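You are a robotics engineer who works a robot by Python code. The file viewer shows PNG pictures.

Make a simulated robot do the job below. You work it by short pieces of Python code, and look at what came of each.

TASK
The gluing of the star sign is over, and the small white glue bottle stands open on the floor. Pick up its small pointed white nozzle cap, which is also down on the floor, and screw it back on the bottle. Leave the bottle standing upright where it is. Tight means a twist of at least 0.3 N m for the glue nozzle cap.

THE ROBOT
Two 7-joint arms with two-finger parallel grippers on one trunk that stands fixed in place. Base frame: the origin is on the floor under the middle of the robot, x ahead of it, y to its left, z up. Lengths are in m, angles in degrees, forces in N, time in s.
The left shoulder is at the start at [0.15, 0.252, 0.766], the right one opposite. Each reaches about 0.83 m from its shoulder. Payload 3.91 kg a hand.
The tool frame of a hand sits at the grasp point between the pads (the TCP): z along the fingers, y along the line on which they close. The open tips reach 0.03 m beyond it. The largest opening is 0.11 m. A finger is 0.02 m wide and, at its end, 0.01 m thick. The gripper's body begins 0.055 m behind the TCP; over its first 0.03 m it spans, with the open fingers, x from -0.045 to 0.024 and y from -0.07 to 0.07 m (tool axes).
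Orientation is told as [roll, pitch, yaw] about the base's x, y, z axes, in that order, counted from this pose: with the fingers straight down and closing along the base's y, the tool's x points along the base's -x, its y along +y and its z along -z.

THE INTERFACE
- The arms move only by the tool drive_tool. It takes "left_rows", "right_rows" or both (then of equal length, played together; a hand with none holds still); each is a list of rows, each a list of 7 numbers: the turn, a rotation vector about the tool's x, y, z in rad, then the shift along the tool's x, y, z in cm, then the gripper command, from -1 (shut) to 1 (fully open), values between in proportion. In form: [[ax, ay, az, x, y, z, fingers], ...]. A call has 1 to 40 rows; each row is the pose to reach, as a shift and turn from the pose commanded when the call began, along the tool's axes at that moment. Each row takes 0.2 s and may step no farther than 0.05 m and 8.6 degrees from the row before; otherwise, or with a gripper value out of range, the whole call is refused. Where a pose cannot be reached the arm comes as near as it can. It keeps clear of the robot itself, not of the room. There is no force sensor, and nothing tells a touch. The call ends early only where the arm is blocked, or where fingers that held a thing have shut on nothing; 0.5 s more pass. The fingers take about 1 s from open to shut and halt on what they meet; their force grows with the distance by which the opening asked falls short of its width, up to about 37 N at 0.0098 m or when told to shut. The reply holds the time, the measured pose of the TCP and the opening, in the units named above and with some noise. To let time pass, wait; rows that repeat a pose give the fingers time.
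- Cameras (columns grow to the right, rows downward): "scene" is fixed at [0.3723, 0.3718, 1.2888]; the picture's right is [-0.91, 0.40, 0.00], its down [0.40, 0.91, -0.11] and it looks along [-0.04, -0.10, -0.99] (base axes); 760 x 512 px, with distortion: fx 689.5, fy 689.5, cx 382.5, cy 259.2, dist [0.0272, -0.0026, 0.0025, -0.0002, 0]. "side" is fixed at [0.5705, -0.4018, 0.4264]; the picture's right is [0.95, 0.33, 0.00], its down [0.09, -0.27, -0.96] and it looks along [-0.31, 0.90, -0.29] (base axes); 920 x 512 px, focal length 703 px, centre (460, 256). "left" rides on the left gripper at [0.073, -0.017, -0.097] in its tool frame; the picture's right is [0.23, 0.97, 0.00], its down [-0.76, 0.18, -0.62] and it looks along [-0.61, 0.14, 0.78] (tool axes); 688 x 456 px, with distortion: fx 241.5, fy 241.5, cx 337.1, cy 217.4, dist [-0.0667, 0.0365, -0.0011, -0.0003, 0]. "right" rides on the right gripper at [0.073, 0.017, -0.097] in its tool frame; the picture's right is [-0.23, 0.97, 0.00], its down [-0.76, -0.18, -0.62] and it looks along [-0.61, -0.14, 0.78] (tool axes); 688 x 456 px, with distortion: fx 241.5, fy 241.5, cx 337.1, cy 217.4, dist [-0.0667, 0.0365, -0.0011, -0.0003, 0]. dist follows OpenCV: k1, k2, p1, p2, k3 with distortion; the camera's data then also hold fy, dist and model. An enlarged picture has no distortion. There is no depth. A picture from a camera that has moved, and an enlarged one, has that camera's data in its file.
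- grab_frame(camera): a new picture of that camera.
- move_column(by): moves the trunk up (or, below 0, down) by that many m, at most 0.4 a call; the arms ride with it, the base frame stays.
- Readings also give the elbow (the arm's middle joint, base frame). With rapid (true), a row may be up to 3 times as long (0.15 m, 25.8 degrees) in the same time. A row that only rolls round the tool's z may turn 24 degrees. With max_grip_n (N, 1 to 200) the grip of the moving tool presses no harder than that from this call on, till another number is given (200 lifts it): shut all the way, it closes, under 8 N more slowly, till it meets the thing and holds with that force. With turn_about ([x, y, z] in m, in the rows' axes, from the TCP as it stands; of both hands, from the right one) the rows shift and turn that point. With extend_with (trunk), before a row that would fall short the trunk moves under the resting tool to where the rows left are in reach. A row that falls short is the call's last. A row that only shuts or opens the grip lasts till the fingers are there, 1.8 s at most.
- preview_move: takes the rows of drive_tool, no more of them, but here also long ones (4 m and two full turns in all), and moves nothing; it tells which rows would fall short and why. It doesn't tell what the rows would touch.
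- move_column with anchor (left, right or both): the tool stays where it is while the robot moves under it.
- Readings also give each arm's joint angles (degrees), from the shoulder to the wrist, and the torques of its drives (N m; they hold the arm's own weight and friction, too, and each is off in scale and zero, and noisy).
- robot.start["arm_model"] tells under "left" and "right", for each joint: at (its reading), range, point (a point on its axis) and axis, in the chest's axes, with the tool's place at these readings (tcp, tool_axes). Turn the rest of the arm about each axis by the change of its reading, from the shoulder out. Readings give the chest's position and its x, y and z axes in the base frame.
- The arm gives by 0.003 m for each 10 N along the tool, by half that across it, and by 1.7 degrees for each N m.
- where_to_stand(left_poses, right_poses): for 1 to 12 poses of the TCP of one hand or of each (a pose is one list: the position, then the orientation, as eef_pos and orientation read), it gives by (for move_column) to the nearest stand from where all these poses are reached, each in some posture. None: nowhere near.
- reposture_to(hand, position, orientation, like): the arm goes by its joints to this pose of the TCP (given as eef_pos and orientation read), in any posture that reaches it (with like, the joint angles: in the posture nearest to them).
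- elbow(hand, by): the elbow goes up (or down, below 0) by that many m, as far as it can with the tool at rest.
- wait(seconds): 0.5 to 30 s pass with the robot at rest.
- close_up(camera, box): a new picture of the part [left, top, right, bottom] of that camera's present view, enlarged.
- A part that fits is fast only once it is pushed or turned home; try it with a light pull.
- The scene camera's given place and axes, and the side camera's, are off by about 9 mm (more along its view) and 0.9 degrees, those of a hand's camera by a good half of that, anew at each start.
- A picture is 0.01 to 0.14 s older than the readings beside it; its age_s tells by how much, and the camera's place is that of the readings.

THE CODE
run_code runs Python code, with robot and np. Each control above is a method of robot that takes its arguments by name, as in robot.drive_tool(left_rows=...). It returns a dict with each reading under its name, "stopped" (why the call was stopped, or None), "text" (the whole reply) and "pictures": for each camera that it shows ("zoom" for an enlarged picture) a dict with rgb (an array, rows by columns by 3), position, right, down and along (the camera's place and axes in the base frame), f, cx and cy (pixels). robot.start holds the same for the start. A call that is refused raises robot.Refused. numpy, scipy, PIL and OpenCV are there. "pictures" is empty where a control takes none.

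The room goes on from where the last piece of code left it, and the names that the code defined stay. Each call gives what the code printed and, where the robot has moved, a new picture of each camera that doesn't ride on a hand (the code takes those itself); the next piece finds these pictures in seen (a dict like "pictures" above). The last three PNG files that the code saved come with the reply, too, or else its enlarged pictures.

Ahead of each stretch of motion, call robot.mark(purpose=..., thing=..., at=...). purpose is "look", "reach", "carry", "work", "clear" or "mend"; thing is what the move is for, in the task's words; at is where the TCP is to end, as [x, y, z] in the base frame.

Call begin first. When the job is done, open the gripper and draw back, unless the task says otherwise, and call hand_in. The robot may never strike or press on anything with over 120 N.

Request:
begin()

```text
The code runs in /workdir/runs/start0.
time: 0.0
left_eef_pos: [0.237, 0.5116, 0.2793]
left_orientation: [0.0, 0.0, -0.1]
left_finger_gap: 0.1097
left_joint angles: [-2.2, 30.4, 29.7, 113.0, 43.0, -76.0, -11.6]
left_joint torques: [-3.66, 6.18, 5.82, 3.61, -0.04, -0.03, -0.09]
left_elbow: [-0.0456, 0.4348, 0.5631]
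right_eef_pos: [0.4767, 0.0593, 0.3431]
right_orientation: [0.0, -0.1, 0.0]
right_finger_gap: 0.1099
right_joint angles: [100.3, 3.4, -88.0, 86.7, -127.1, 87.5, -96.5]
right_joint torques: [17.7, -5.91, 6.9, 3.27, 0.17, -0.03, -0.02]
right_elbow: [0.419, -0.243, 0.5654]
trunk travel left (down, up): [-0.035, 0.479]
chest position: [0.1367, 0.0009, 0.781]
chest axes: [[0.6759, -0.0001, -0.737], [0.0002, 1.0, 0.0], [0.737, -0.0002, 0.6759]]
at 0 s; pictures: scene, side
```

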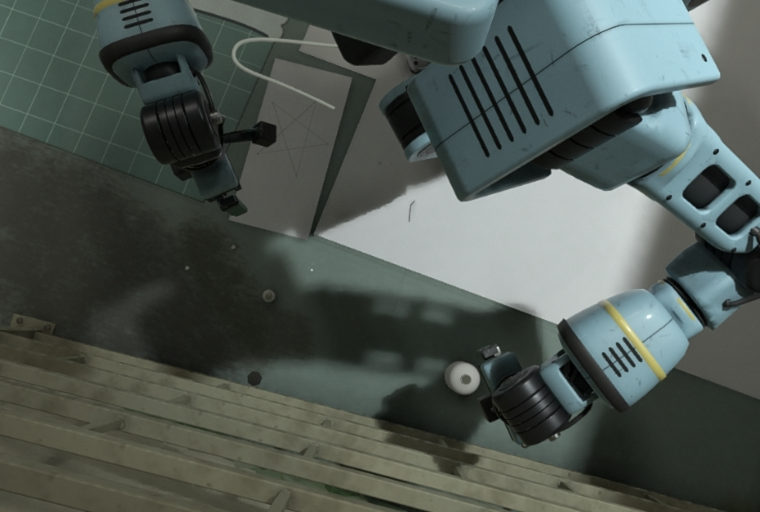

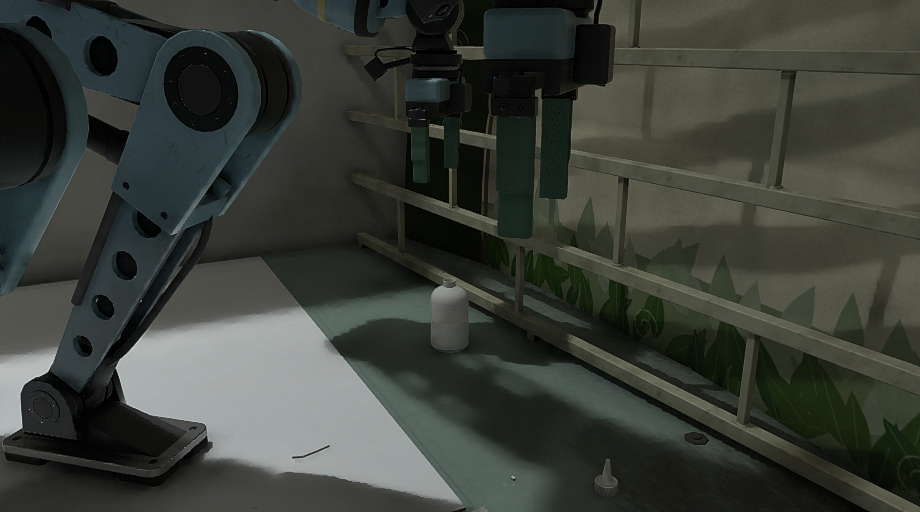

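```python
from PIL import Image
print(robot.start.keys())
print(robot.start['arm_model'])
for k,v in robot.start['pictures'].items():
    print(k,{a:b for a,b in v.items() if a!='rgb'})
def save(p,name): Image.fromarray(p['rgb']).save(name)
z1=robot.close_up(camera='side',box=[390,265,510,365]); 
z2=robot.close_up(camera='side',box=[560,440,660,510])
z3=robot.close_up(camera='scene',box=[420,340,520,410])
for i,z in enumerate([z1,z2,z3]):
    p=z['pictures']['zoom']; print(p['rgb'].shape,{a:b for a,b in p.items() if a!='rgb'}); save(p,f'z{i}.png')
```

```text
dict_keys(['stopped', 'text', 'time', 'left_eef_pos', 'left_orientation', 'left_finger_gap', 'left_joint angles', 'left_joint torques', 'left_elbow', 'right_eef_pos', 'right_orientation', 'right_finger_gap', 'right_joint angles', 'right_joint torques', 'right_elbow', 'trunk travel left (down, up)', 'chest position', 'chest axes', 'pictures', 'arm_model'])
{'left': {'at': [-2.17, 30.38, 29.67, 112.99, 43.02, -76.01, -11.63], 'range': [[-66.0, 170.0], [-23.0, 147.0], [-147.0, 147.0], [2.0, 144.0], [-164.0, 164.0], [-115.0, 115.0], [-172.0, 172.0]], 'point': [[0.02, 0.182, 0.0], [0.02, 0.252, 0.0], [0.0167, 0.3025, -0.0861], [0.0355, 0.4331, -0.2804], [0.1255, 0.4713, -0.2489], [0.297, 0.5122, -0.1367], [0.3375, 0.5122, -0.1739]], 'axis': [[0.0, -1.0, 0.0], [0.9993, 0.0, -0.0378], [0.0326, -0.5058, 0.8621], [0.4781, -0.7495, -0.4578], [-0.8207, -0.1956, -0.5368], [0.1361, -0.9795, 0.1488], [-0.7369, 0.0003, 0.676]], 'slides': [False, False, False, False, False, False, False], 'tcp': [0.437, 0.5121, -0.2652], 'tool_axes': [[-0.676, 0.0, -0.7369], [0.0002, 1.0, -0.0002], [0.7369, -0.0003, -0.676]]}, 'right': {'at': [100.25, 3.42, -88.05, 86.66, -127.08, 87.48, -96.54], 'range': [[-66.0, 170.0], [-23.0, 147.0], [-147.0,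 147.0], [2.0, 144.0], [-164.0, 164.0], [-115.0, 115.0], [-172.0, 172.0]], 'point': [[0.02, -0.182, 0.0], [0.02, -0.252, 0.0], [0.1181, -0.258, 0.0177], [0.3485, -0.2419, 0.0604], [0.3886, -0.1479, 0.071], [0.4115, 0.0594, 0.0824], [0.452, 0.0594, 0.0452]], 'axis': [[0.0, -1.0, 0.0], [0.178, 0.0, -0.984], [0.9823, -0.0597, 0.1776], [-0.1799, -0.034, 0.9831], [0.1097, 0.9925, 0.0544], [-0.6714, 0.1143, -0.7322], [0.737, -0.0001, -0.6759]], 'slides': [False, False, False, False, False, False, False], 'tcp': [0.5515, 0.0594, -0.046], 'tool_axes': [[-0.6759, 0.0005, -0.737], [0.0004, 1.0, 0.0003], [0.737, -0.0001, -0.6759]]}}
scene {'position': array([0.3723, 0.3718, 1.2888]), 'right': array([-0.9146,  0.4045,  0.    ]), 'down': array([ 0.402 ,  0.9091, -0.1093]), 'along': array([-0.0442, -0.1   , -0.994 ]), 'f': 689.5, 'cx': 382.5, 'cy': 259.2, 'fy': 689.5, 'dist': array([ 0.0272, -0.0026,  0.0025, -0.0002,  0.    ]), 'model': 'radial', 'age_s': 0.021}
right {'position': array([0.4023, 0.0746, 0.4392]), 'right': array([ 0.2282,  0.9736, -0.001 ]), 'down': array([ 0.7613, -0.1778,  0.6235]), 'along': array([ 0.6069, -0.1431, -0.7818]), 'f': 241.5, 'cx': 337.1, 'cy': 217.4, 'fy': 241.5, 'dist': array([-0.0667,  0.0365, -0.0011, -0.0003,  0.    ]), 'model': 'radial', 'age_s': 0.026}
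left {'position': array([0.1635, 0.4937, 0.3771]), 'right': array([-2.272e-01,  9.739e-01, -4.000e-04]), 'down': array([0.7624, 0.1782, 0.6221]), 'along': array([ 0.606 ,  0.1411, -0.7829]), 'f': 241.5, 'cx': 337.1, 'cy': 217.4, 'fy': 241.5, 'dist': array([-0.0667,  0.0365, -0.0011, -0.0003,  0.    ]), 'model': 'radial', 'age_s': 0.043}
side {'position': array([ 0.5705, -0.4018,  0.4264]), 'right': array([0.9453, 0.3261, 0.    ]), 'down': array([ 0.0947, -0.2745, -0.9569]), 'along': array([-0.312 ,  0.9046, -0.2903]), 'f': 703.4, 'cx': 460.0, 'cy': 256.0, 'age_s': 0.032}
(512, 920, 3) {'position': array([ 0.5705, -0.4018,  0.4264]), 'right': array([0.9453, 0.3261, 0.    ]), 'down': array([ 0.0947, -0.2745, -0.9569]), 'along': array([-0.312 ,  0.9046, -0.2903]), 'f': 3601.2, 'cx': 511.2, 'cy': -46.1, 'age_s': 0.032}
(512, 920, 3) {'position': array([ 0.5705, -0.4018,  0.4264]), 'right': array([0.9453, 0.3261, 0.    ]), 'down': array([ 0.0947, -0.2745, -0.9569]), 'along': array([-0.312 ,  0.9046, -0.2903]), 'f': 5144.5, 'cx': -637.1, 'cy': -1345.8, 'age_s': 0.032}
(511, 760, 3) {'position': array([0.3723, 0.3718, 1.2888]), 'right': array([-0.9146,  0.4045,  0.    ]), 'down': array([ 0.402 ,  0.9091, -0.1093]), 'along': array([-0.0442, -0.1   , -0.994 ]), 'f': 5051.8, 'cx': -260.1, 'cy': -590.5, 'age_s': 0.021}
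at 0 s; pictures: z0.png, z1.png, z2.png
```

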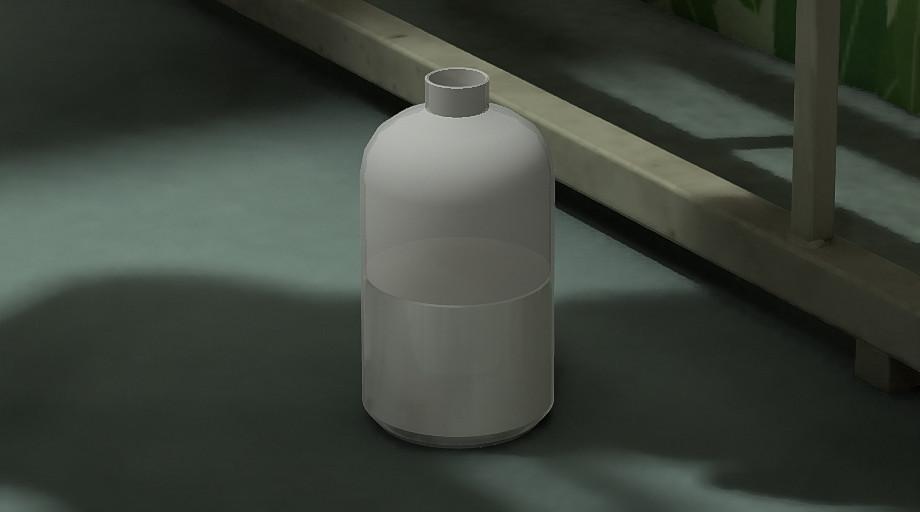

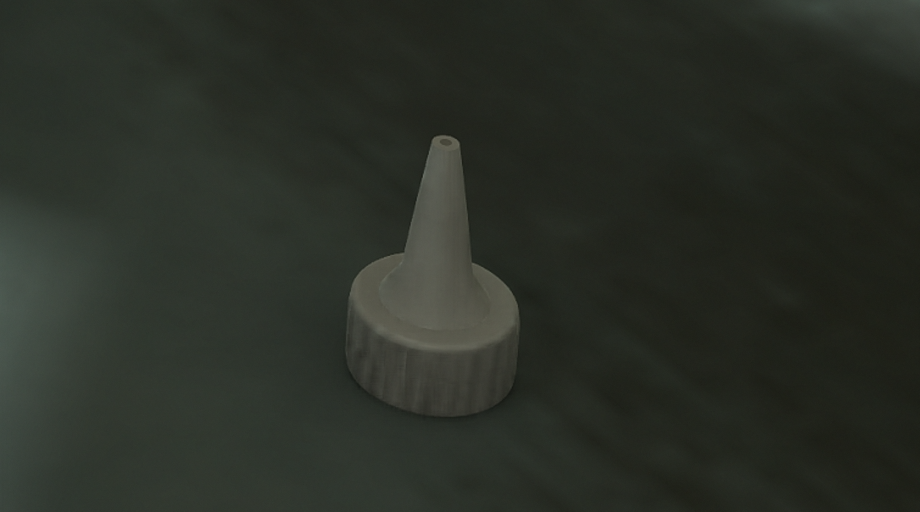

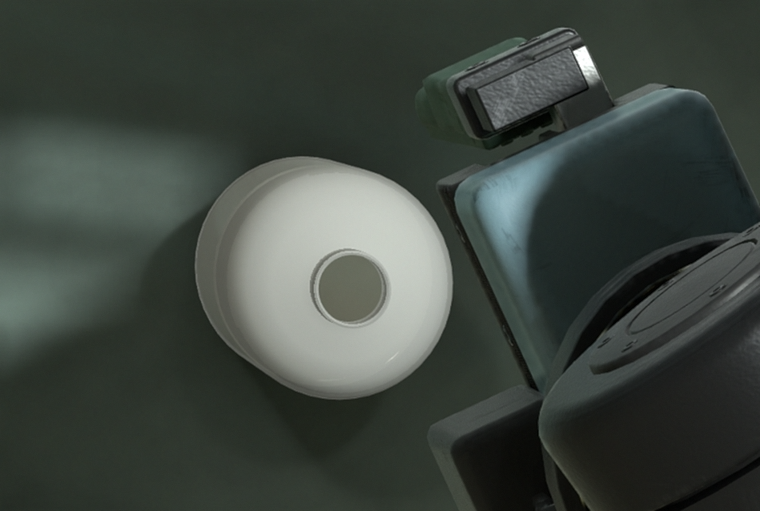

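```python
z4=robot.close_up(camera='scene',box=[225,265,315,325])
save(z4['pictures']['zoom'],'z0.png')
P=robot.start['pictures']
for h in ['left','right']:
    Image.fromarray(P[h]['rgb']).resize((1376,912),Image.LANCZOS).save(h+'.png')
print({a:b for a,b in z4['pictures']['zoom'].items() if a!='rgb'})
import cv2
def ray(p,u,v):
    if 'dist' in p and p['dist'] is not None:
        K=np.array([[p['f'],0,p['cx']],[0,p.get('fy',p['f']),p['cy']],[0,0,1.]])
        x,y=cv2.undistortPoints(np.array([[[u,v]]],float),K,np.array(p['dist'],float)).ravel()
    else: x,y=(u-p['cx'])/p['f'],(v-p['cy'])/p['f']
    d=np.array(p['along'])+x*np.array(p['right'])+y*np.array(p['down'])
    return np.array(p['position']),d/np.linalg.norm(d)
def onz(p,u,v,z=0):
    o,d=ray(p,u,v); return o+d*(z-o[2])/d[2]
def tri(*rs):
    A=np.zeros((3,3));b=np.zeros(3)
    for o,d in rs:
        M=np.eye(3)-np.outer(d,d);A+=M;b+=M@o
    x=np.linalg.solve(A,b)
    return x,[np.linalg.norm(np.cross(x-o,d)) for o,d in rs]
def proj(p,X):
    X=np.atleast_2d(X)-np.array(p['position'])
    x=X@np.array(p['right']);y=X@np.array(p['down']);z=X@np.array(p['along'])
    x=x/z;y=y/z
    if 'dist' in p and p['dist'] is not None:
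        k1,k2,p1,p2,k3=p['dist'];r2=x*x+y*y;f=1+k1*r2+k2*r2**2+k3*r2**3
        x,y=x*f+2*p1*x*y+p2*(r2+2*x*x),y*f+p1*(r2+2*y*y)+2*p2*x*y
    return np.c_[p['f']*x+p['cx'],p['f']*y+p['cy']]
Z1,Z2,Z3,Z4=[z['pictures']['zoom'] for z in (z1,z2,z3,z4)]
print('mouth',tri(ray(Z1,457,77),ray(Z3,351,288)))
print('bottle base side',onz(Z1,458,408))
print('cap base side',onz(Z2,431,367))
```

```text
{'position': array([0.3723, 0.3718, 1.2888]), 'right': array([-0.9146,  0.4045,  0.    ]), 'down': array([ 0.402 ,  0.9091, -0.1093]), 'along': array([-0.0442, -0.1   , -0.994 ]), 'f': 5835.5, 'cx': 1330.8, 'cy': -47.0, 'age_s': 0.021}
mouth (array([0.26018018, 0.49279093, 0.10282333]), [np.float64(0.013386036981951862), np.float64(0.013386036981951862)])
bottle base side [0.24468021 0.49586933 0.        ]
cap base side [0.51152993 0.21509695 0.        ]
at 0 s; pictures: z0.png, left.png, right.png
```

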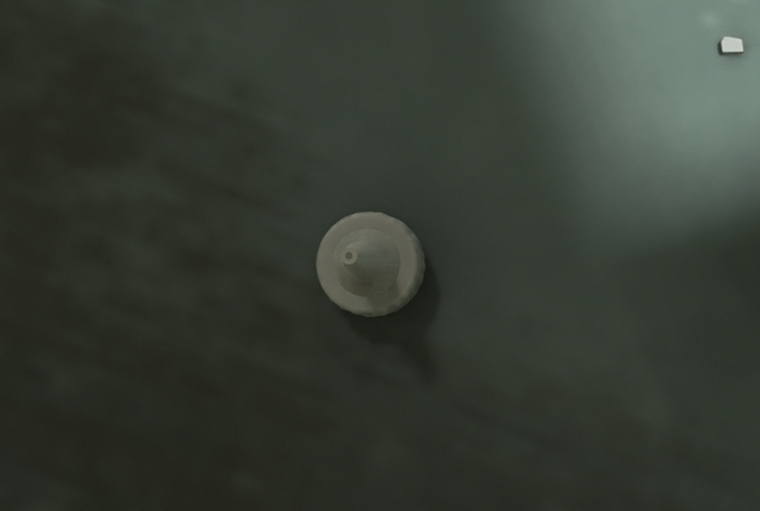

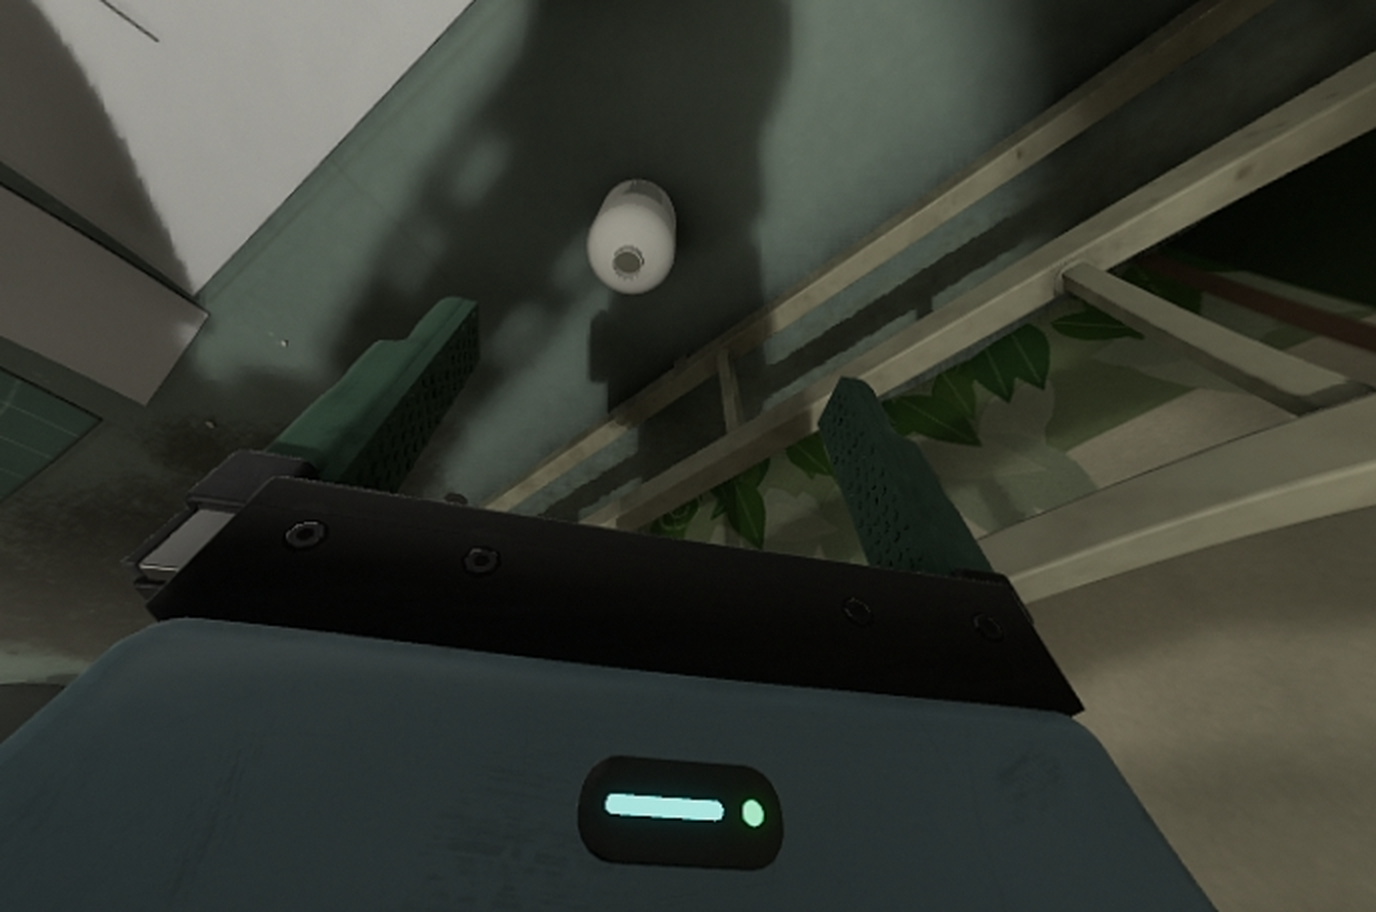

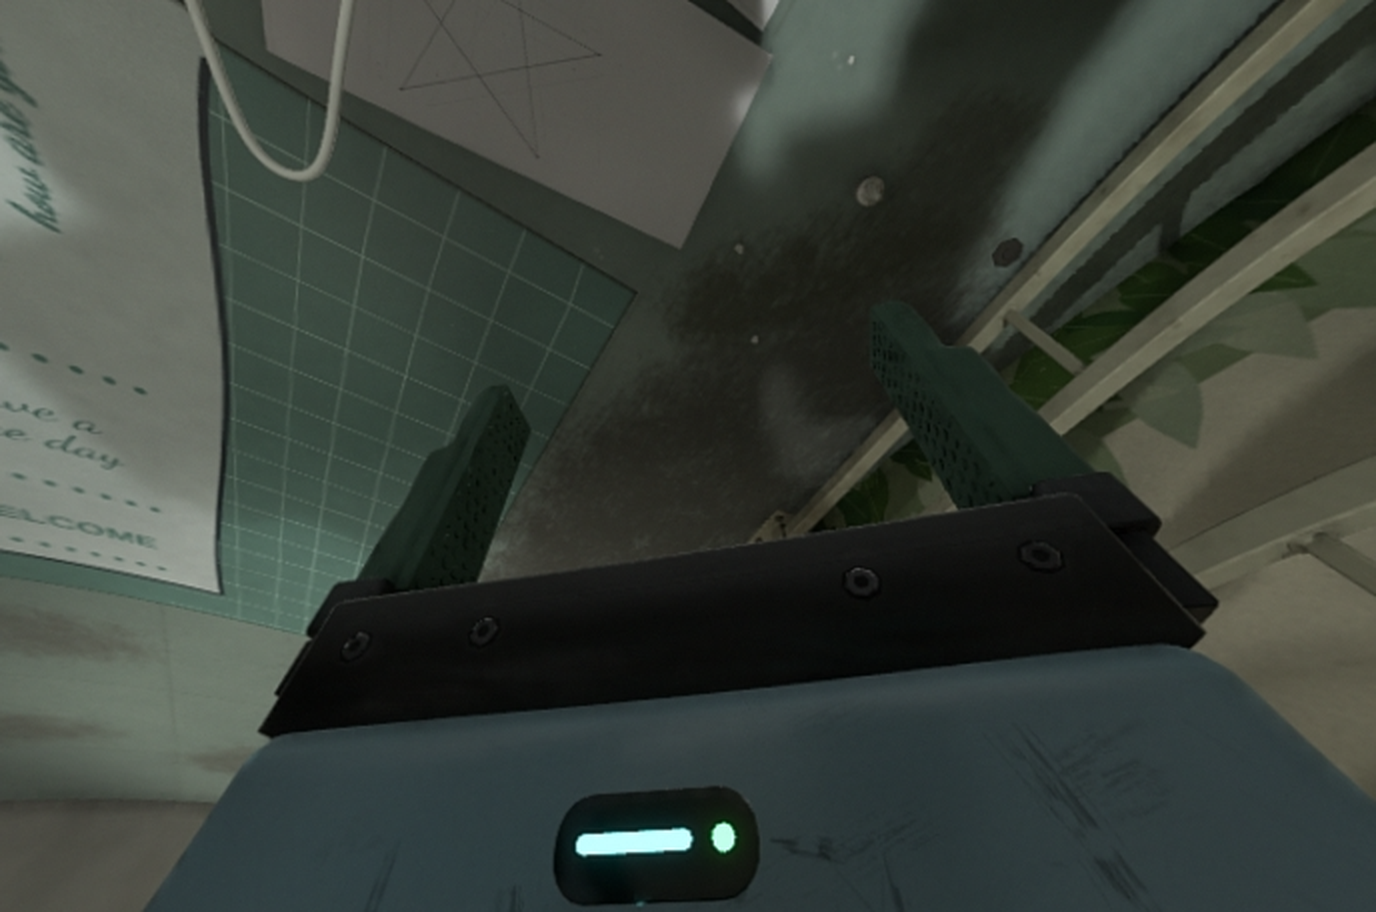

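```python
def zoom(cam,u,v,w=None,h=None):
    W,H={'side':(920,512),'scene':(760,512),'left':(688,456),'right':(688,456)}[cam]
    if w is None: w=W/6
    h=w*H/W
    l=min(max(u-w/2,0),W-w);t=min(max(v-h/2,0),H-h)
    r=robot.close_up(camera=cam,box=[int(round(l)),int(round(t)),int(round(l+w)),int(round(t+h))])
    p=r['pictures']['zoom'];p['cam']=cam;p['reply']={k:v for k,v in r.items() if k not in('pictures','text')}
    return p
def bright(a,g=0.6): return (255*(a/255.)**g).astype(np.uint8)
def show(p,name,g=0.6,s=1):
    im=Image.fromarray(bright(p['rgb'],g))
    if s!=1: im=im.resize((int(im.width*s),int(im.height*s)),Image.LANCZOS)
    im.save(name)
SL=zoom('side',435,145,170); SR=zoom('side',535,195,190)
show(SL,'z0.png');show(SR,'z1.png')
LB=zoom('left',316,120); show(LB,'z2.png',0.8)
print(LB['reply'])
print(robot.where_to_stand(right_poses=[[0.26,0.49,0.07,50,0,0]])['text'])
print(robot.where_to_stand(left_poses=[[0.52,0.23,0.033,0,0,0],[0.26,0.49,0.13,0,0,0]])['text'])
```

```text
{'stopped': None, '5.76 times; it has an f, cx and cy of its own': ''}
by: None
by: None
at 0 s; pictures: scene, side, z0.png, z1.png, z2.png
```

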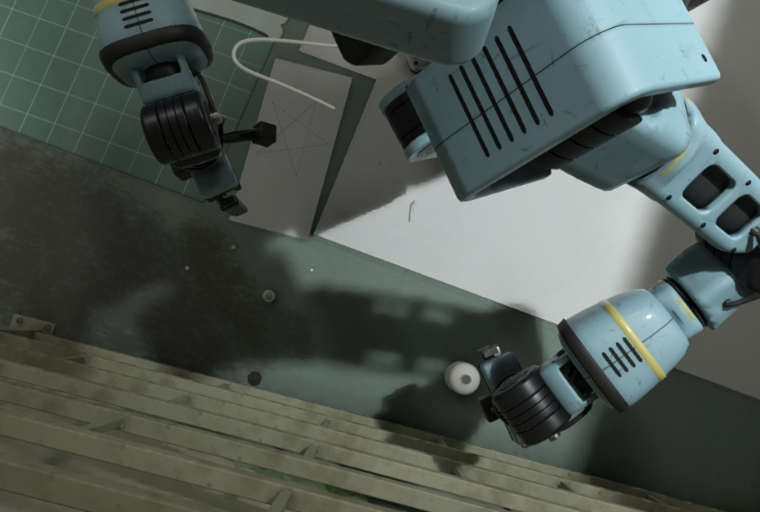

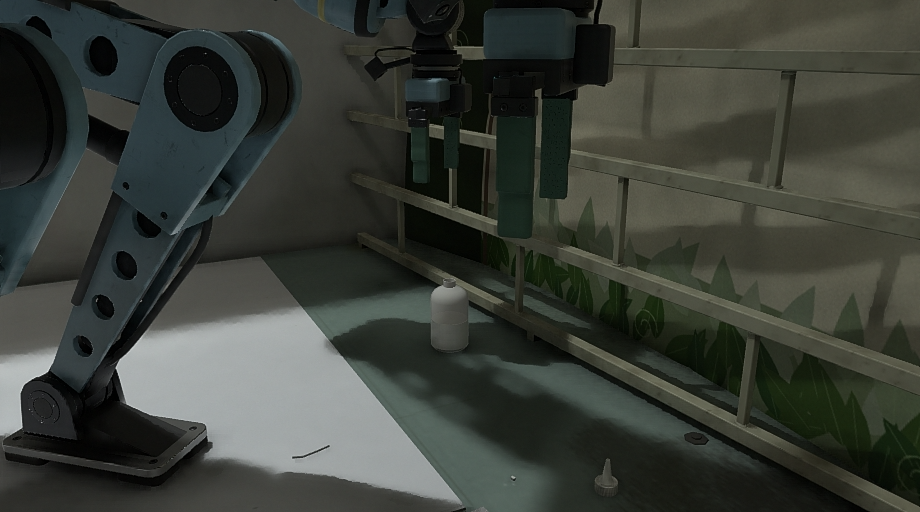

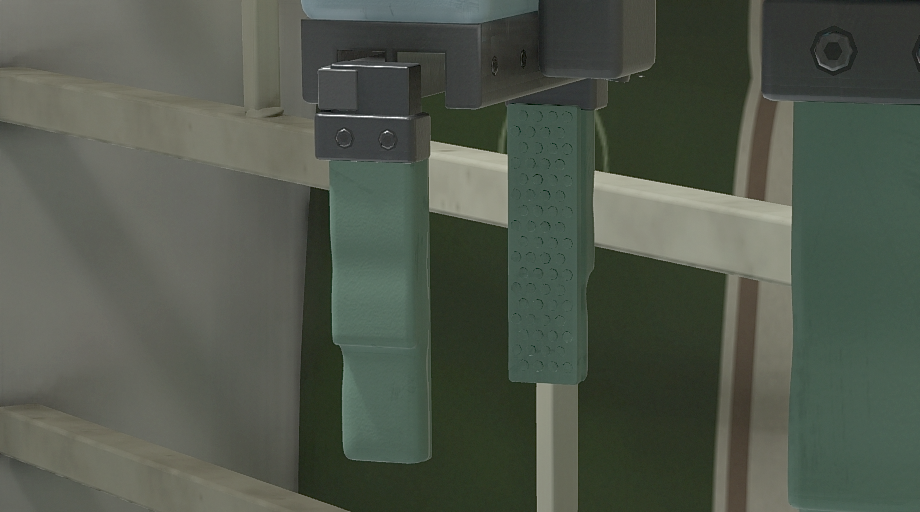

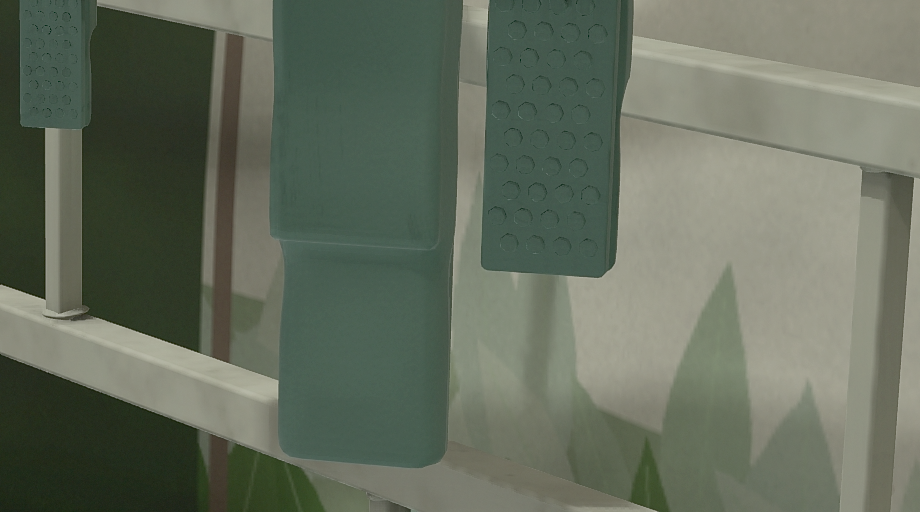

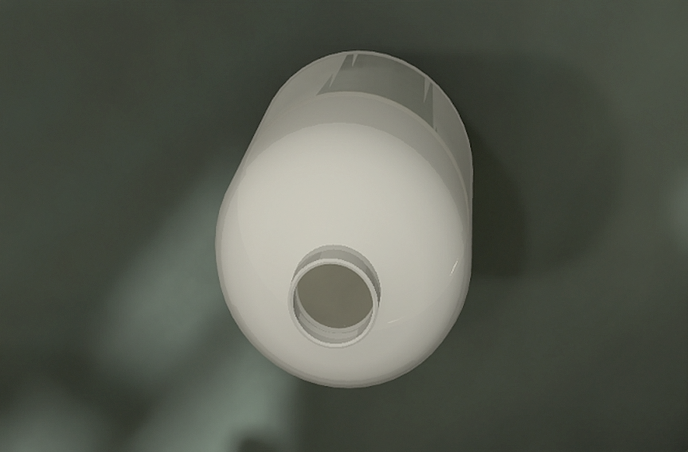

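```python
marks={'crumb':{'scene':(312,270),'side':(513,478),'left':(142,171),'right':(425,30)},
'crumb2':{'scene':(234,247),'left':(105,212),'right':(369,124)},
'crumb3':{'scene':(187,268),'right':(377,170)},
'washer':{'scene':(254,378),'side':(696,438),'left':(228,250),'right':(503,126)},
'wire':{'scene':(409,221),'side':(329,446),'left':(79,20)},
'wire0':{'scene':(413,201),'side':(293,458)},
'captip':{'right':(436,97)},
}
from PIL import ImageDraw
ZM={}
tiles=[]
for m,d in marks.items():
    for c,(u,v) in d.items():
        p=zoom(c,u,v); ZM[m,c]=p
        o,dd=ray(P[c],u,v); uv=proj(p,o+dd)[0]
        x0,y0=int(uv[0])-80,int(uv[1])-80
        p['o']=(x0,y0)
        t=Image.fromarray(bright(p['rgb'])).crop((x0,y0,x0+160,y0+160)).resize((320,320),Image.LANCZOS)
        ImageDraw.Draw(t).text((3,3),f'{len(tiles)} {m} {c}',fill=(255,255,0))
        tiles.append((m,c,t))
for s in range(2):
    im=Image.new('RGB',(1280,960))
    for i,(m,c,t) in enumerate(tiles[12*s:12*s+12]): im.paste(t,(320*(i%4),320*(i//4)))
    im.save(f'm{s}.png')
```

```text
at 0 s; pictures: m0.png, m1.png
```

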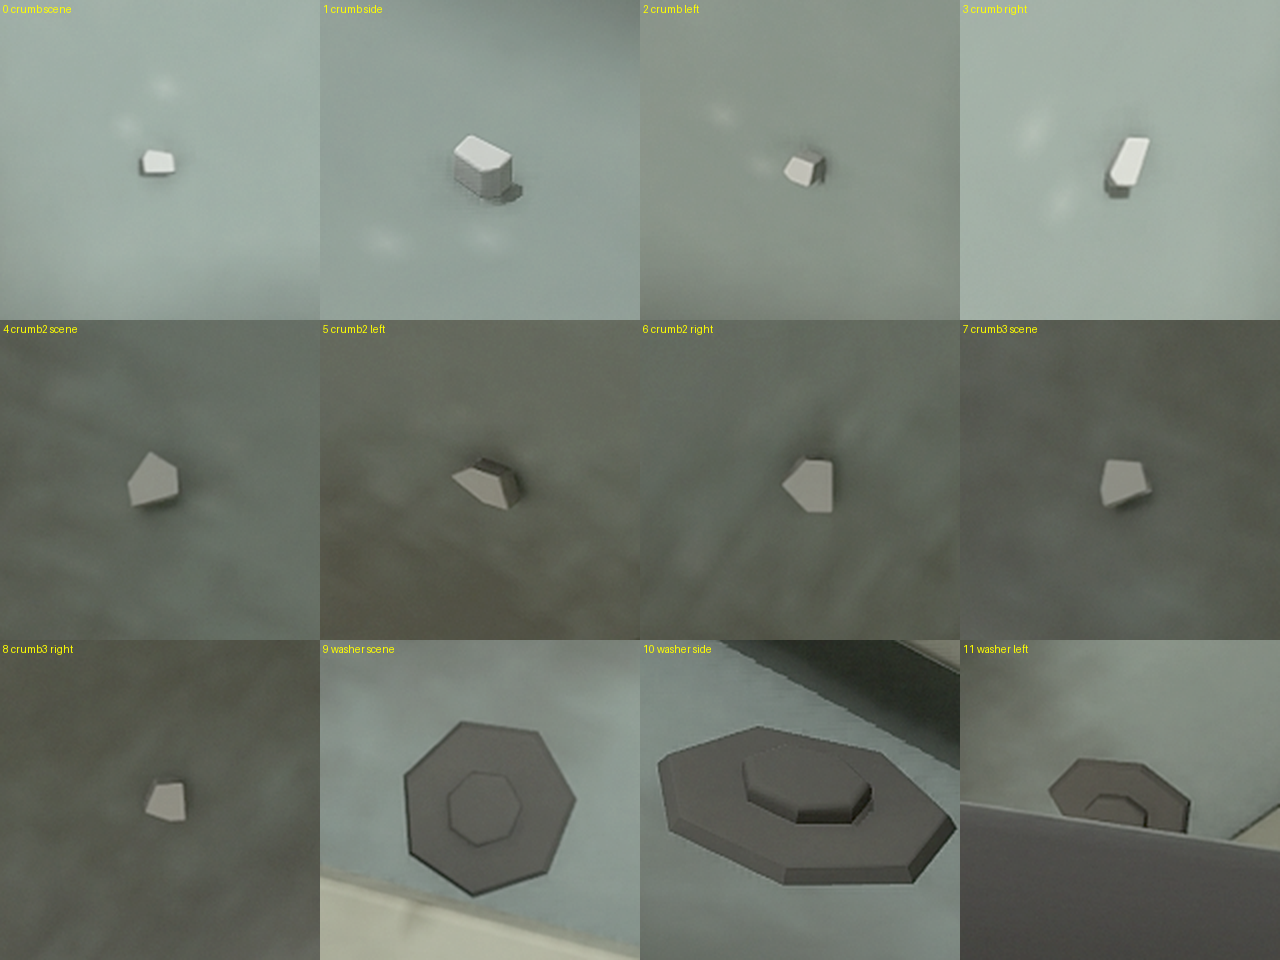

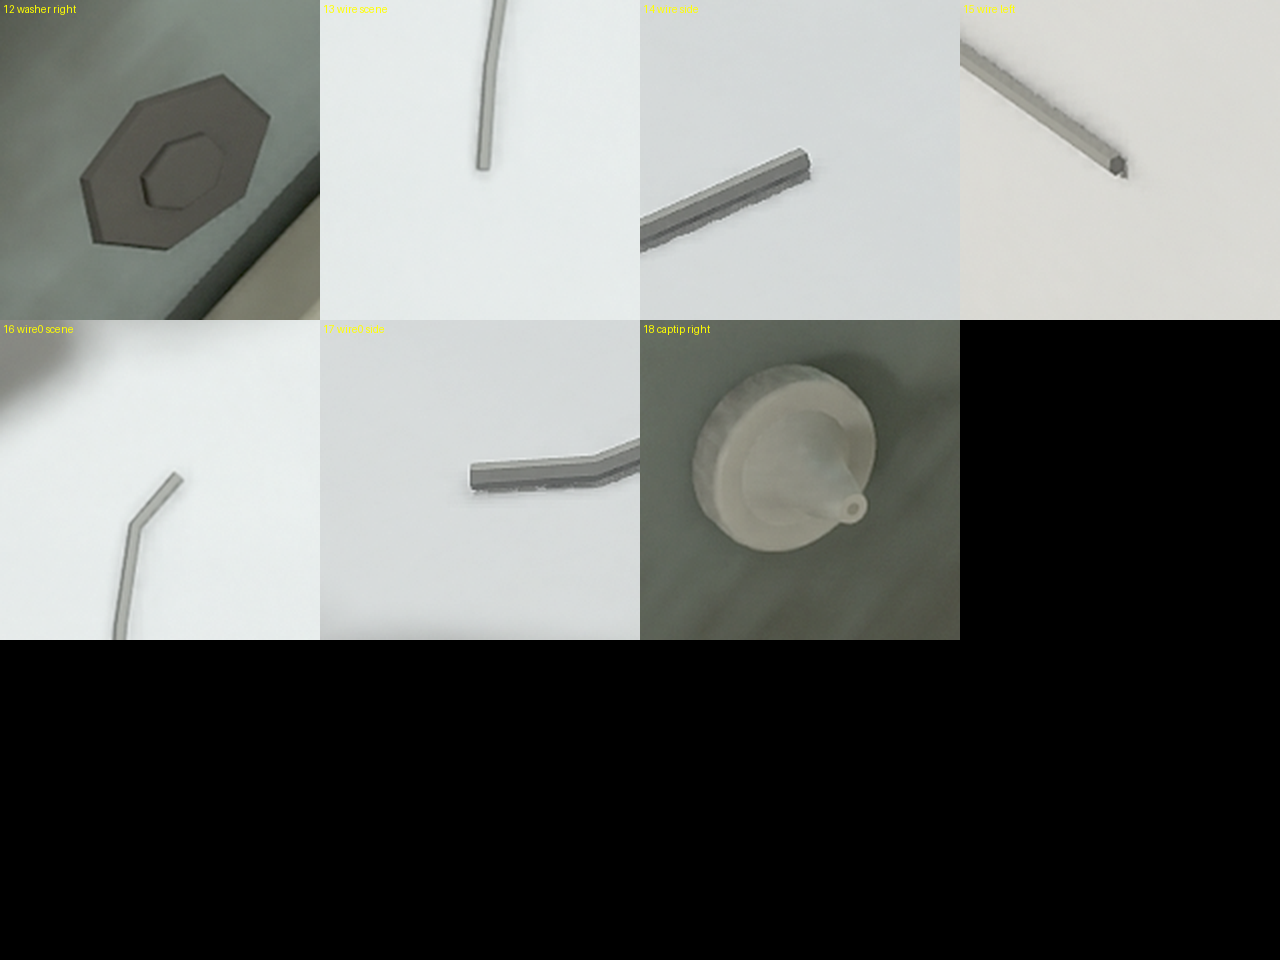

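```python
FL0=zoom('left',228,165);FL1=zoom('left',425,205)
FR0=zoom('right',252,208);FR1=zoom('right',447,168)
im=Image.new('RGB',(1376,912))
from scipy.spatial.transform import Rotation as Rot
R0=np.diag([-1.,1,-1])
def Rof(o): return Rot.from_euler('xyz',o,degrees=True).as_matrix()@R0
def oof(R): return Rot.from_matrix(R@R0.T).as_euler('xyz',degrees=True)
S0=robot.start
for i,(p,h) in enumerate([(FL0,'left'),(FL1,'left'),(FR0,'right'),(FR1,'right')]):
    t=Image.fromarray(bright(p['rgb']));d=ImageDraw.Draw(t)
    R=Rof(S0[h+'_orientation']);T=np.array(S0[h+'_eef_pos'])
    for sx in(-1,1):
        for sy in(-1,1):
            u,v=proj(p,T+R@np.array([0.01*sx,0.055*sy,0.03]))[0];d.ellipse([u-2,v-2,u+2,v+2],fill=(255,0,0))
    im.paste(t,(688*(i%2),456*(i//2)))
    print(p['position'],p['along'],p['right'])
im.save('m0.png')
```

```text
[0.1635 0.4937 0.3771] [ 0.606   0.1411 -0.7829] [-2.272e-01  9.739e-01 -4.000e-04]
[0.1635 0.4937 0.3771] [ 0.606   0.1411 -0.7829] [-2.272e-01  9.739e-01 -4.000e-04]
[0.4023 0.0746 0.4392] [ 0.6069 -0.1431 -0.7818] [ 0.2282  0.9736 -0.001 ]
[0.4023 0.0746 0.4392] [ 0.6069 -0.1431 -0.7818] [ 0.2282  0.9736 -0.001 ]
at 0 s; pictures: m0.png
```

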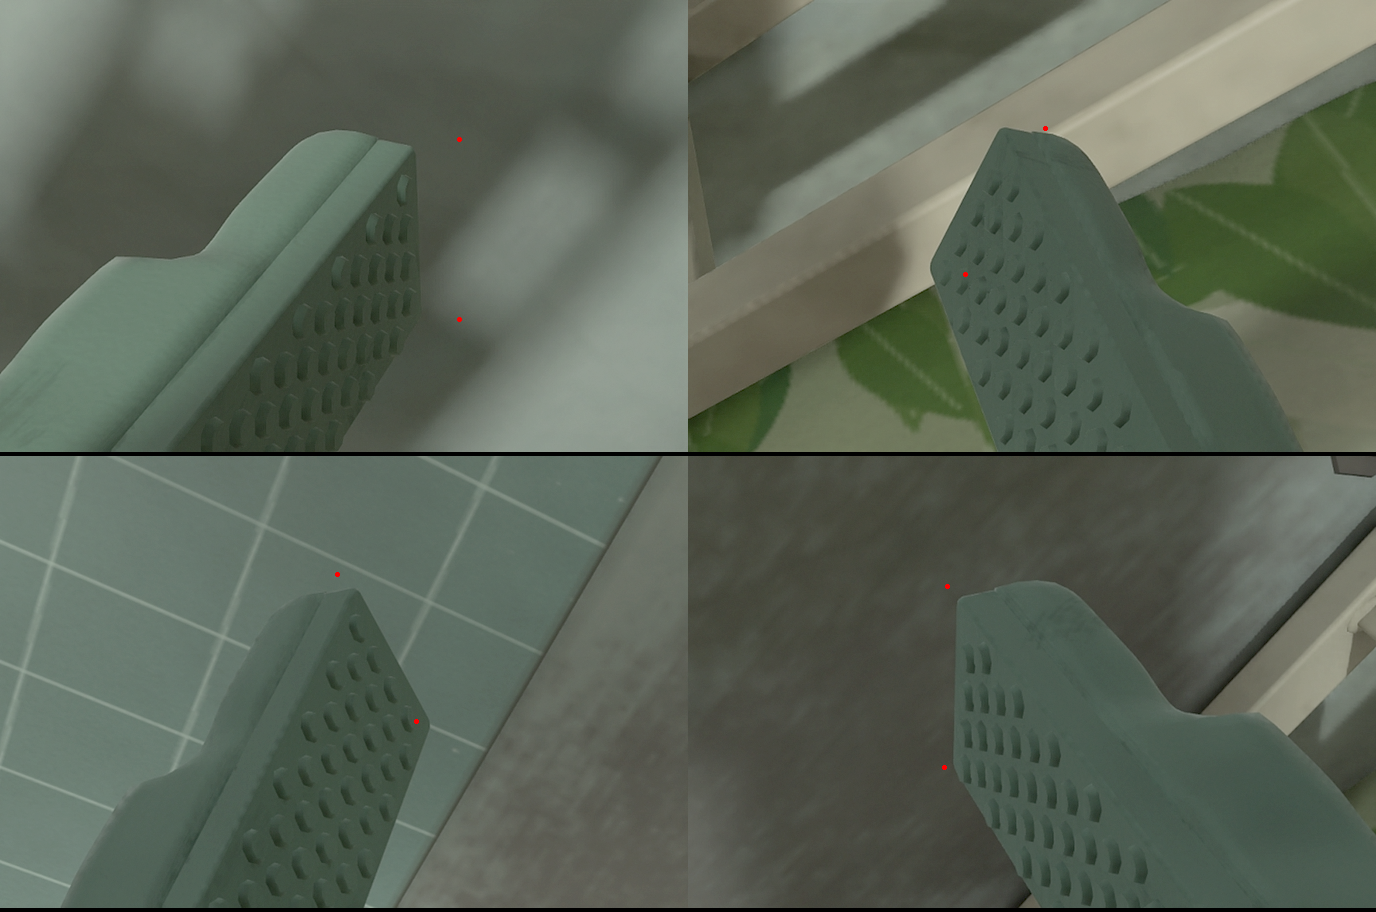

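```python
from scipy.optimize import least_squares
obs=[]
tp=[(158,162),(483,153),(799,170),(1130,161),(153,481),(484,485),(811,486),(1125,482),(167,802),(484,808),(806,777),None,(183,172),(483,170),(807,159),(1117,165),(179,476),(471,476),(853,509)]
for i,((m,c,t),q) in enumerate(zip(tiles,tp)):
    if q is None: continue
    p=ZM[m,c]; obs.append((p,p['o'][0]+(q[0]%320)/2,p['o'][1]+(q[1]%320)/2,m,1.5))
Z1['cam']=Z2['cam']='side';Z3['cam']=Z4['cam']='scene'
obs+=[(Z1,457,77.5,'mouth',1),(Z3,350.5,289,'mouth',1),(LB,333.5,303,'mouth',1),(Z2,445.5,142,'captip',1),(Z4,349,256,'captip',1)]
def tool(S,h,x): return np.array(S[h+'_eef_pos'])+Rof(S[h+'_orientation'])@np.array(x)
for p,h,sy,a,b in [(FL0,'left',-1,(416,143),(420,320)),(FL1,'left',1,(315,124),(240,268)),(FR0,'right',-1,(358,130),(432,270)),(FR1,'right',1,(270,139),(266,315)),(SL,'left',1,(579,385),(509,382)),(SR,'right',1,(604,278),(481,270))]:
    obs.append((p,*a,tool(S0,h,[0.01,0.055*sy,0.03]),3));obs.append((p,*b,tool(S0,h,[-0.01,0.055*sy,0.03]),3))
obs+=[(SL,383,462,tool(S0,'left',[0,-0.065,0.03]),5),(SR,358,463,tool(S0,'right',[0,-0.065,0.03]),8)]
cams=['scene','side','left','right']
def corr(p,c):
    A=np.c_[p['right'],p['down'],p['along']]
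    U,_,V=np.linalg.svd(A);A=U@V
    B=A@Rot.from_rotvec(c[3:]).as_matrix()
    q={k:v for k,v in p.items()};q['position']=np.array(p['position'])+A@c[:3];q['right'],q['down'],q['along']=B.T
    return q
zpri={'crumb':(0.003,0.001),'crumb2':(0.003,0.0015),'crumb3':(0.003,0.0015),'washer':(0.004,0.0015),'wire':(0.0015,0.001),'wire0':(0.0015,0.001)}
def bundle(obs,usez=True):
    names=sorted({o[3] for o in obs if isinstance(o[3],str)})
    X0=[tri(*[ray(o[0],o[1],o[2]) for o in obs if isinstance(o[3],str) and o[3]==n])[0] for n in names]
    def res(x):
        C=x[:24].reshape(4,6);X=dict(zip(names,x[24:].reshape(-1,3)));r=[]
        for p,u,v,n,s in obs:
            r+=list((proj(corr(p,C[cams.index(p['cam'])]),X[n] if isinstance(n,str) else n)[0]-[u,v])/s)
        for i in range(4):
            k=1 if i<2 else 0.55
            r+=list(C[i]/(k*np.array([.007,.007,.012,.012,.012,.012])))
        if usez:
            for n,(z,s) in zpri.items(): r.append((X[n][2]-z)/s)
        return np.array(r)
    s=least_squares(res,np.r_[np.zeros(24),np.ravel(X0)],x_scale=0.001)
    cov=np.linalg.inv(s.jac.T@s.jac);sd=np.sqrt(np.diag(cov))[24:].reshape(-1,3)
    C=dict(zip(cams,s.x[:24].reshape(4,6)));X=dict(zip(names,s.x[24:].reshape(-1,3)))
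    for c in cams: print(c,np.round(C[c][:3]*1000,1),np.round(np.degrees(C[c][3:]),2))
    for n,d in zip(names,sd): print(n,np.round(X[n],4),np.round(d*1000,1))
    print('cost',s.cost,np.round(s.fun[:2*len(obs)],1))
    return C,X
bundle(obs,False)
C,X=bundle(obs)
def cc(p): return corr(p,C[p['cam']])
```

```text
scene [ -0.3  -8.  -15.5] [0.22 0.33 0.13]
side [  1.1   3.2 -18.8] [ 0.02  0.76 -0.15]
left [ 5.9  0.5 -1.1] [ 0.05 -0.53  0.07]
right [-0.9 -2.6 -1.8] [-0.8  -0.26  0.15]
captip [0.5274 0.2103 0.0315] [1.  0.9 0.8]
crumb [ 0.4343  0.1976 -0.0014] [1.1 0.9 0.9]
crumb2 [ 0.5528  0.0964 -0.0018] [1.3 1.  1.6]
crumb3 [ 0.6478  0.0982 -0.0011] [1.5 1.1 2.3]
mouth [0.2615 0.4923 0.0998] [0.6 0.4 0.7]
washer [6.130e-01 3.398e-01 3.000e-04] [1.2 1.1 1.1]
wire [ 0.2272  0.1878 -0.0004] [1.  0.9 1. ]
wire0 [ 0.1998  0.1544 -0.0007] [1.1 0.9 1.2]
cost 2250.207706519349 [  0.2   0.3   0.7  -0.3   0.4   1.2  -1.7  -1.5   1.1   0.4   0.4   1.3
  -1.4  -0.    0.2   0.1  -0.1   0.2  -2.2  -0.2  -2.1   1.4   2.5   1.9
  -0.5  -0.1   1.8   0.1  -0.2  -1.7   0.7  -0.9   0.6   0.1  -0.8   0.5
   0.    0.1   0.1  -0.3   0.2   0.2  -0.2  -0.1   0.2   0.4   0.4  -0.8
   0.7  -0.6  -0.8   0.3  -1.    1.    0.2  -1.2   1.5  -0.2  -0.1   0.3
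  -0.    0.5 -23.1  -1.5  23.1   1.  -41.8  -3.4  39.9   2.2   0.3  -0.3
  -0.1  -0.8]
scene [  3.3  -6.5 -12.1] [0.27 0.18 0.2 ]
side [  2.    3.  -14.7] [ 0.06  0.72 -0.15]
left [ 6.4 -0.1 -1. ] [-0.19 -0.72  0.02]
right [-1.3 -2.6 -1.8] [-0.8  -0.09  0.16]
captip [0.5266 0.2105 0.0335] [0.7 0.8 0.5]
crumb [0.4342 0.1977 0.0011] [0.8 0.9 0.5]
crumb2 [0.5517 0.0972 0.0021] [0.9 0.9 1. ]
crumb3 [0.6462 0.0989 0.0025] [1.1 1.  1.2]
mouth [0.2618 0.492  0.101 ] [0.5 0.4 0.5]
washer [0.6117 0.3395 0.0025] [0.8 1.  0.8]
wire [0.2278 0.1885 0.0015] [0.8 0.8 0.6]
wire0 [0.2007 0.1553 0.0012] [0.9 0.9 0.7]
cost 2257.3421486678885 [ -0.5  -0.1   0.6  -0.8   0.4   0.7  -1.5  -1.3   1.    0.1   0.3   1.2
  -0.9   0.1   0.5   0.   -0.1   0.5  -1.5  -0.4  -1.6   0.9   2.    1.6
  -0.8   0.1   1.1  -0.   -0.1  -1.3   0.2  -0.4   0.2  -0.1  -0.6   0.1
   0.3   0.2   0.5  -0.   -0.2   0.2  -0.1  -0.1   0.1   0.3   0.3  -0.7
   0.8  -0.7  -0.4   0.4  -0.7   0.9   0.1  -1.2   1.3  -0.2  -0.    0.4
  -0.1   0.5 -23.2  -0.9  23.    1.5 -41.8  -2.8  40.3   2.8   0.    0.1
  -0.3  -0.4]
at 0 s; pictures: none, as the robot has not moved
```

```python
for i in (-6,-4):
    a,b=obs[i],obs[i+1]; obs[i]=a[:3]+b[3:]; obs[i+1]=b[:3]+a[3:]
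C,X=bundle(obs)
M=X['mouth'];CT=X['captip']
def dep(p,x): p=cc(p);return (x-p['position'])@p['along']
print('neck od',64/Z1['f']*dep(Z1,M),'body',192/Z1['f']*dep(Z1,M*[1,1,0.4]),'cap od',106/Z4['f']*dep(Z4,CT*[1,1,0.3]))
def circ(c,r,z,n=72):
    t=np.linspace(0,2*np.pi,n);return np.c_[c[0]+r*np.cos(t),c[1]+r*np.sin(t),np.full(n,z)]
def overlay(p,pts,name,g=0.7,s=1):
    im=Image.fromarray(bright(p['rgb'],g))
    if s!=1: im=im.resize((im.width*s,im.height*s),Image.LANCZOS)
    d=ImageDraw.Draw(im)
    for k,q in enumerate(pts):
        for u,v in proj(cc(p),q)*s: d.ellipse([u-.6,v-.6,u+.6,v+.6],fill=[(255,0,0),(0,255,0),(0,100,255),(255,255,0),(255,0,255)][k%5])
    im.save(name)
overlay(Z1,[circ(M,0.009,M[2]),circ(M,0.009,M[2]-0.009),circ(M,0.027,0.005),circ(M,0.023,0)],'z0.png')
overlay(Z2,[circ(CT,0.0115,0),circ(CT,0.0115,0.010)],'z1.png')
for c in P: P[c]['cam']=c
print('fence joint',tri(ray(cc(P['side']),519,311),ray(cc(P['left']),363,175)))
for y in (0,-45,45,90):
  for pit in (0,-10,-20,-30):
    print(y,pit,robot.where_to_stand(left_poses=[[CT[0],CT[1],0.033]+list(oof(Rot.from_euler('y',pit,degrees=True).as_matrix()@Rof([0,0,y])))])['text'])
```

```text
scene [ 5.3 -8.4 -4.2] [0.09 0.15 0.2 ]
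side [ 3.9  2.3 -5.6] [ 0.05  0.61 -0.14]
left [ 5.7 -0.4 -0.9] [-0.3  -0.5   0.13]
right [-2.6 -1.6 -1.5] [-0.39  0.36  0.35]
captip [0.5247 0.2134 0.035 ] [0.7 0.8 0.5]
crumb [0.4328 0.201  0.0024] [0.8 0.8 0.5]
crumb2 [0.55   0.1006 0.0022] [0.9 0.9 1. ]
crumb3 [0.6439 0.1023 0.0027] [1.1 1.  1.2]
mouth [0.2617 0.4927 0.1017] [0.5 0.4 0.5]
washer [0.609  0.342  0.0042] [0.8 1.  0.8]
wire [0.2281 0.1919 0.0028] [0.8 0.8 0.6]
wire0 [0.2013 0.159  0.0025] [0.9 0.9 0.7]
cost 12.596825753407872 [ 0.1  0.1 -0.2 -0.1  0.1  0.7 -0.3 -0.1  0.4 -0.1  0.1  0.6 -0.3  0.
  0.  -0.1  0.1  0.1 -0.5  0.2 -0.6  0.3  0.3  0.6 -0.5  0.4  0.5  0.3
  0.  -0.8  0.3  0.1  0.1  0.3  0.2 -0.3  0.4  0.   0.3 -0.3  0.   0.
  0.   0.  -0.2 -0.1  0.1 -0.5  0.6 -0.4 -0.3  0.2 -0.6  0.7 -0.4 -0.7
  0.8  0.7 -0.1 -0.2 -0.3  0.1 -0.2 -0.3  0.  -0.7  0.6 -0.2 -0.2 -0.5
 -0.5 -0.3 -0.6 -0. ]
neck od 0.017864625142842216 body 0.05453564931620959 cap od 0.023310381595990786
fence joint (array([0.34138555, 0.58130735, 0.03065451]), [np.float64(0.002876518500035044), np.float64(0.0028765185000351034)])
0 0 by: None
0 -10 by: None
0 -20 by: None
0 -30 by: None
-45 0 by: None
-45 -10 by: None
-45 -20 by: None
-45 -30 by: None
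45 0 by: None
45 -10 by: None
45 -20 by: None
45 -30 by: None
90 0 by: None
90 -10 by: None
90 -20 by: None
90 -30 by: None
at 0 s; pictures: scene, side, z0.png, z1.png
```

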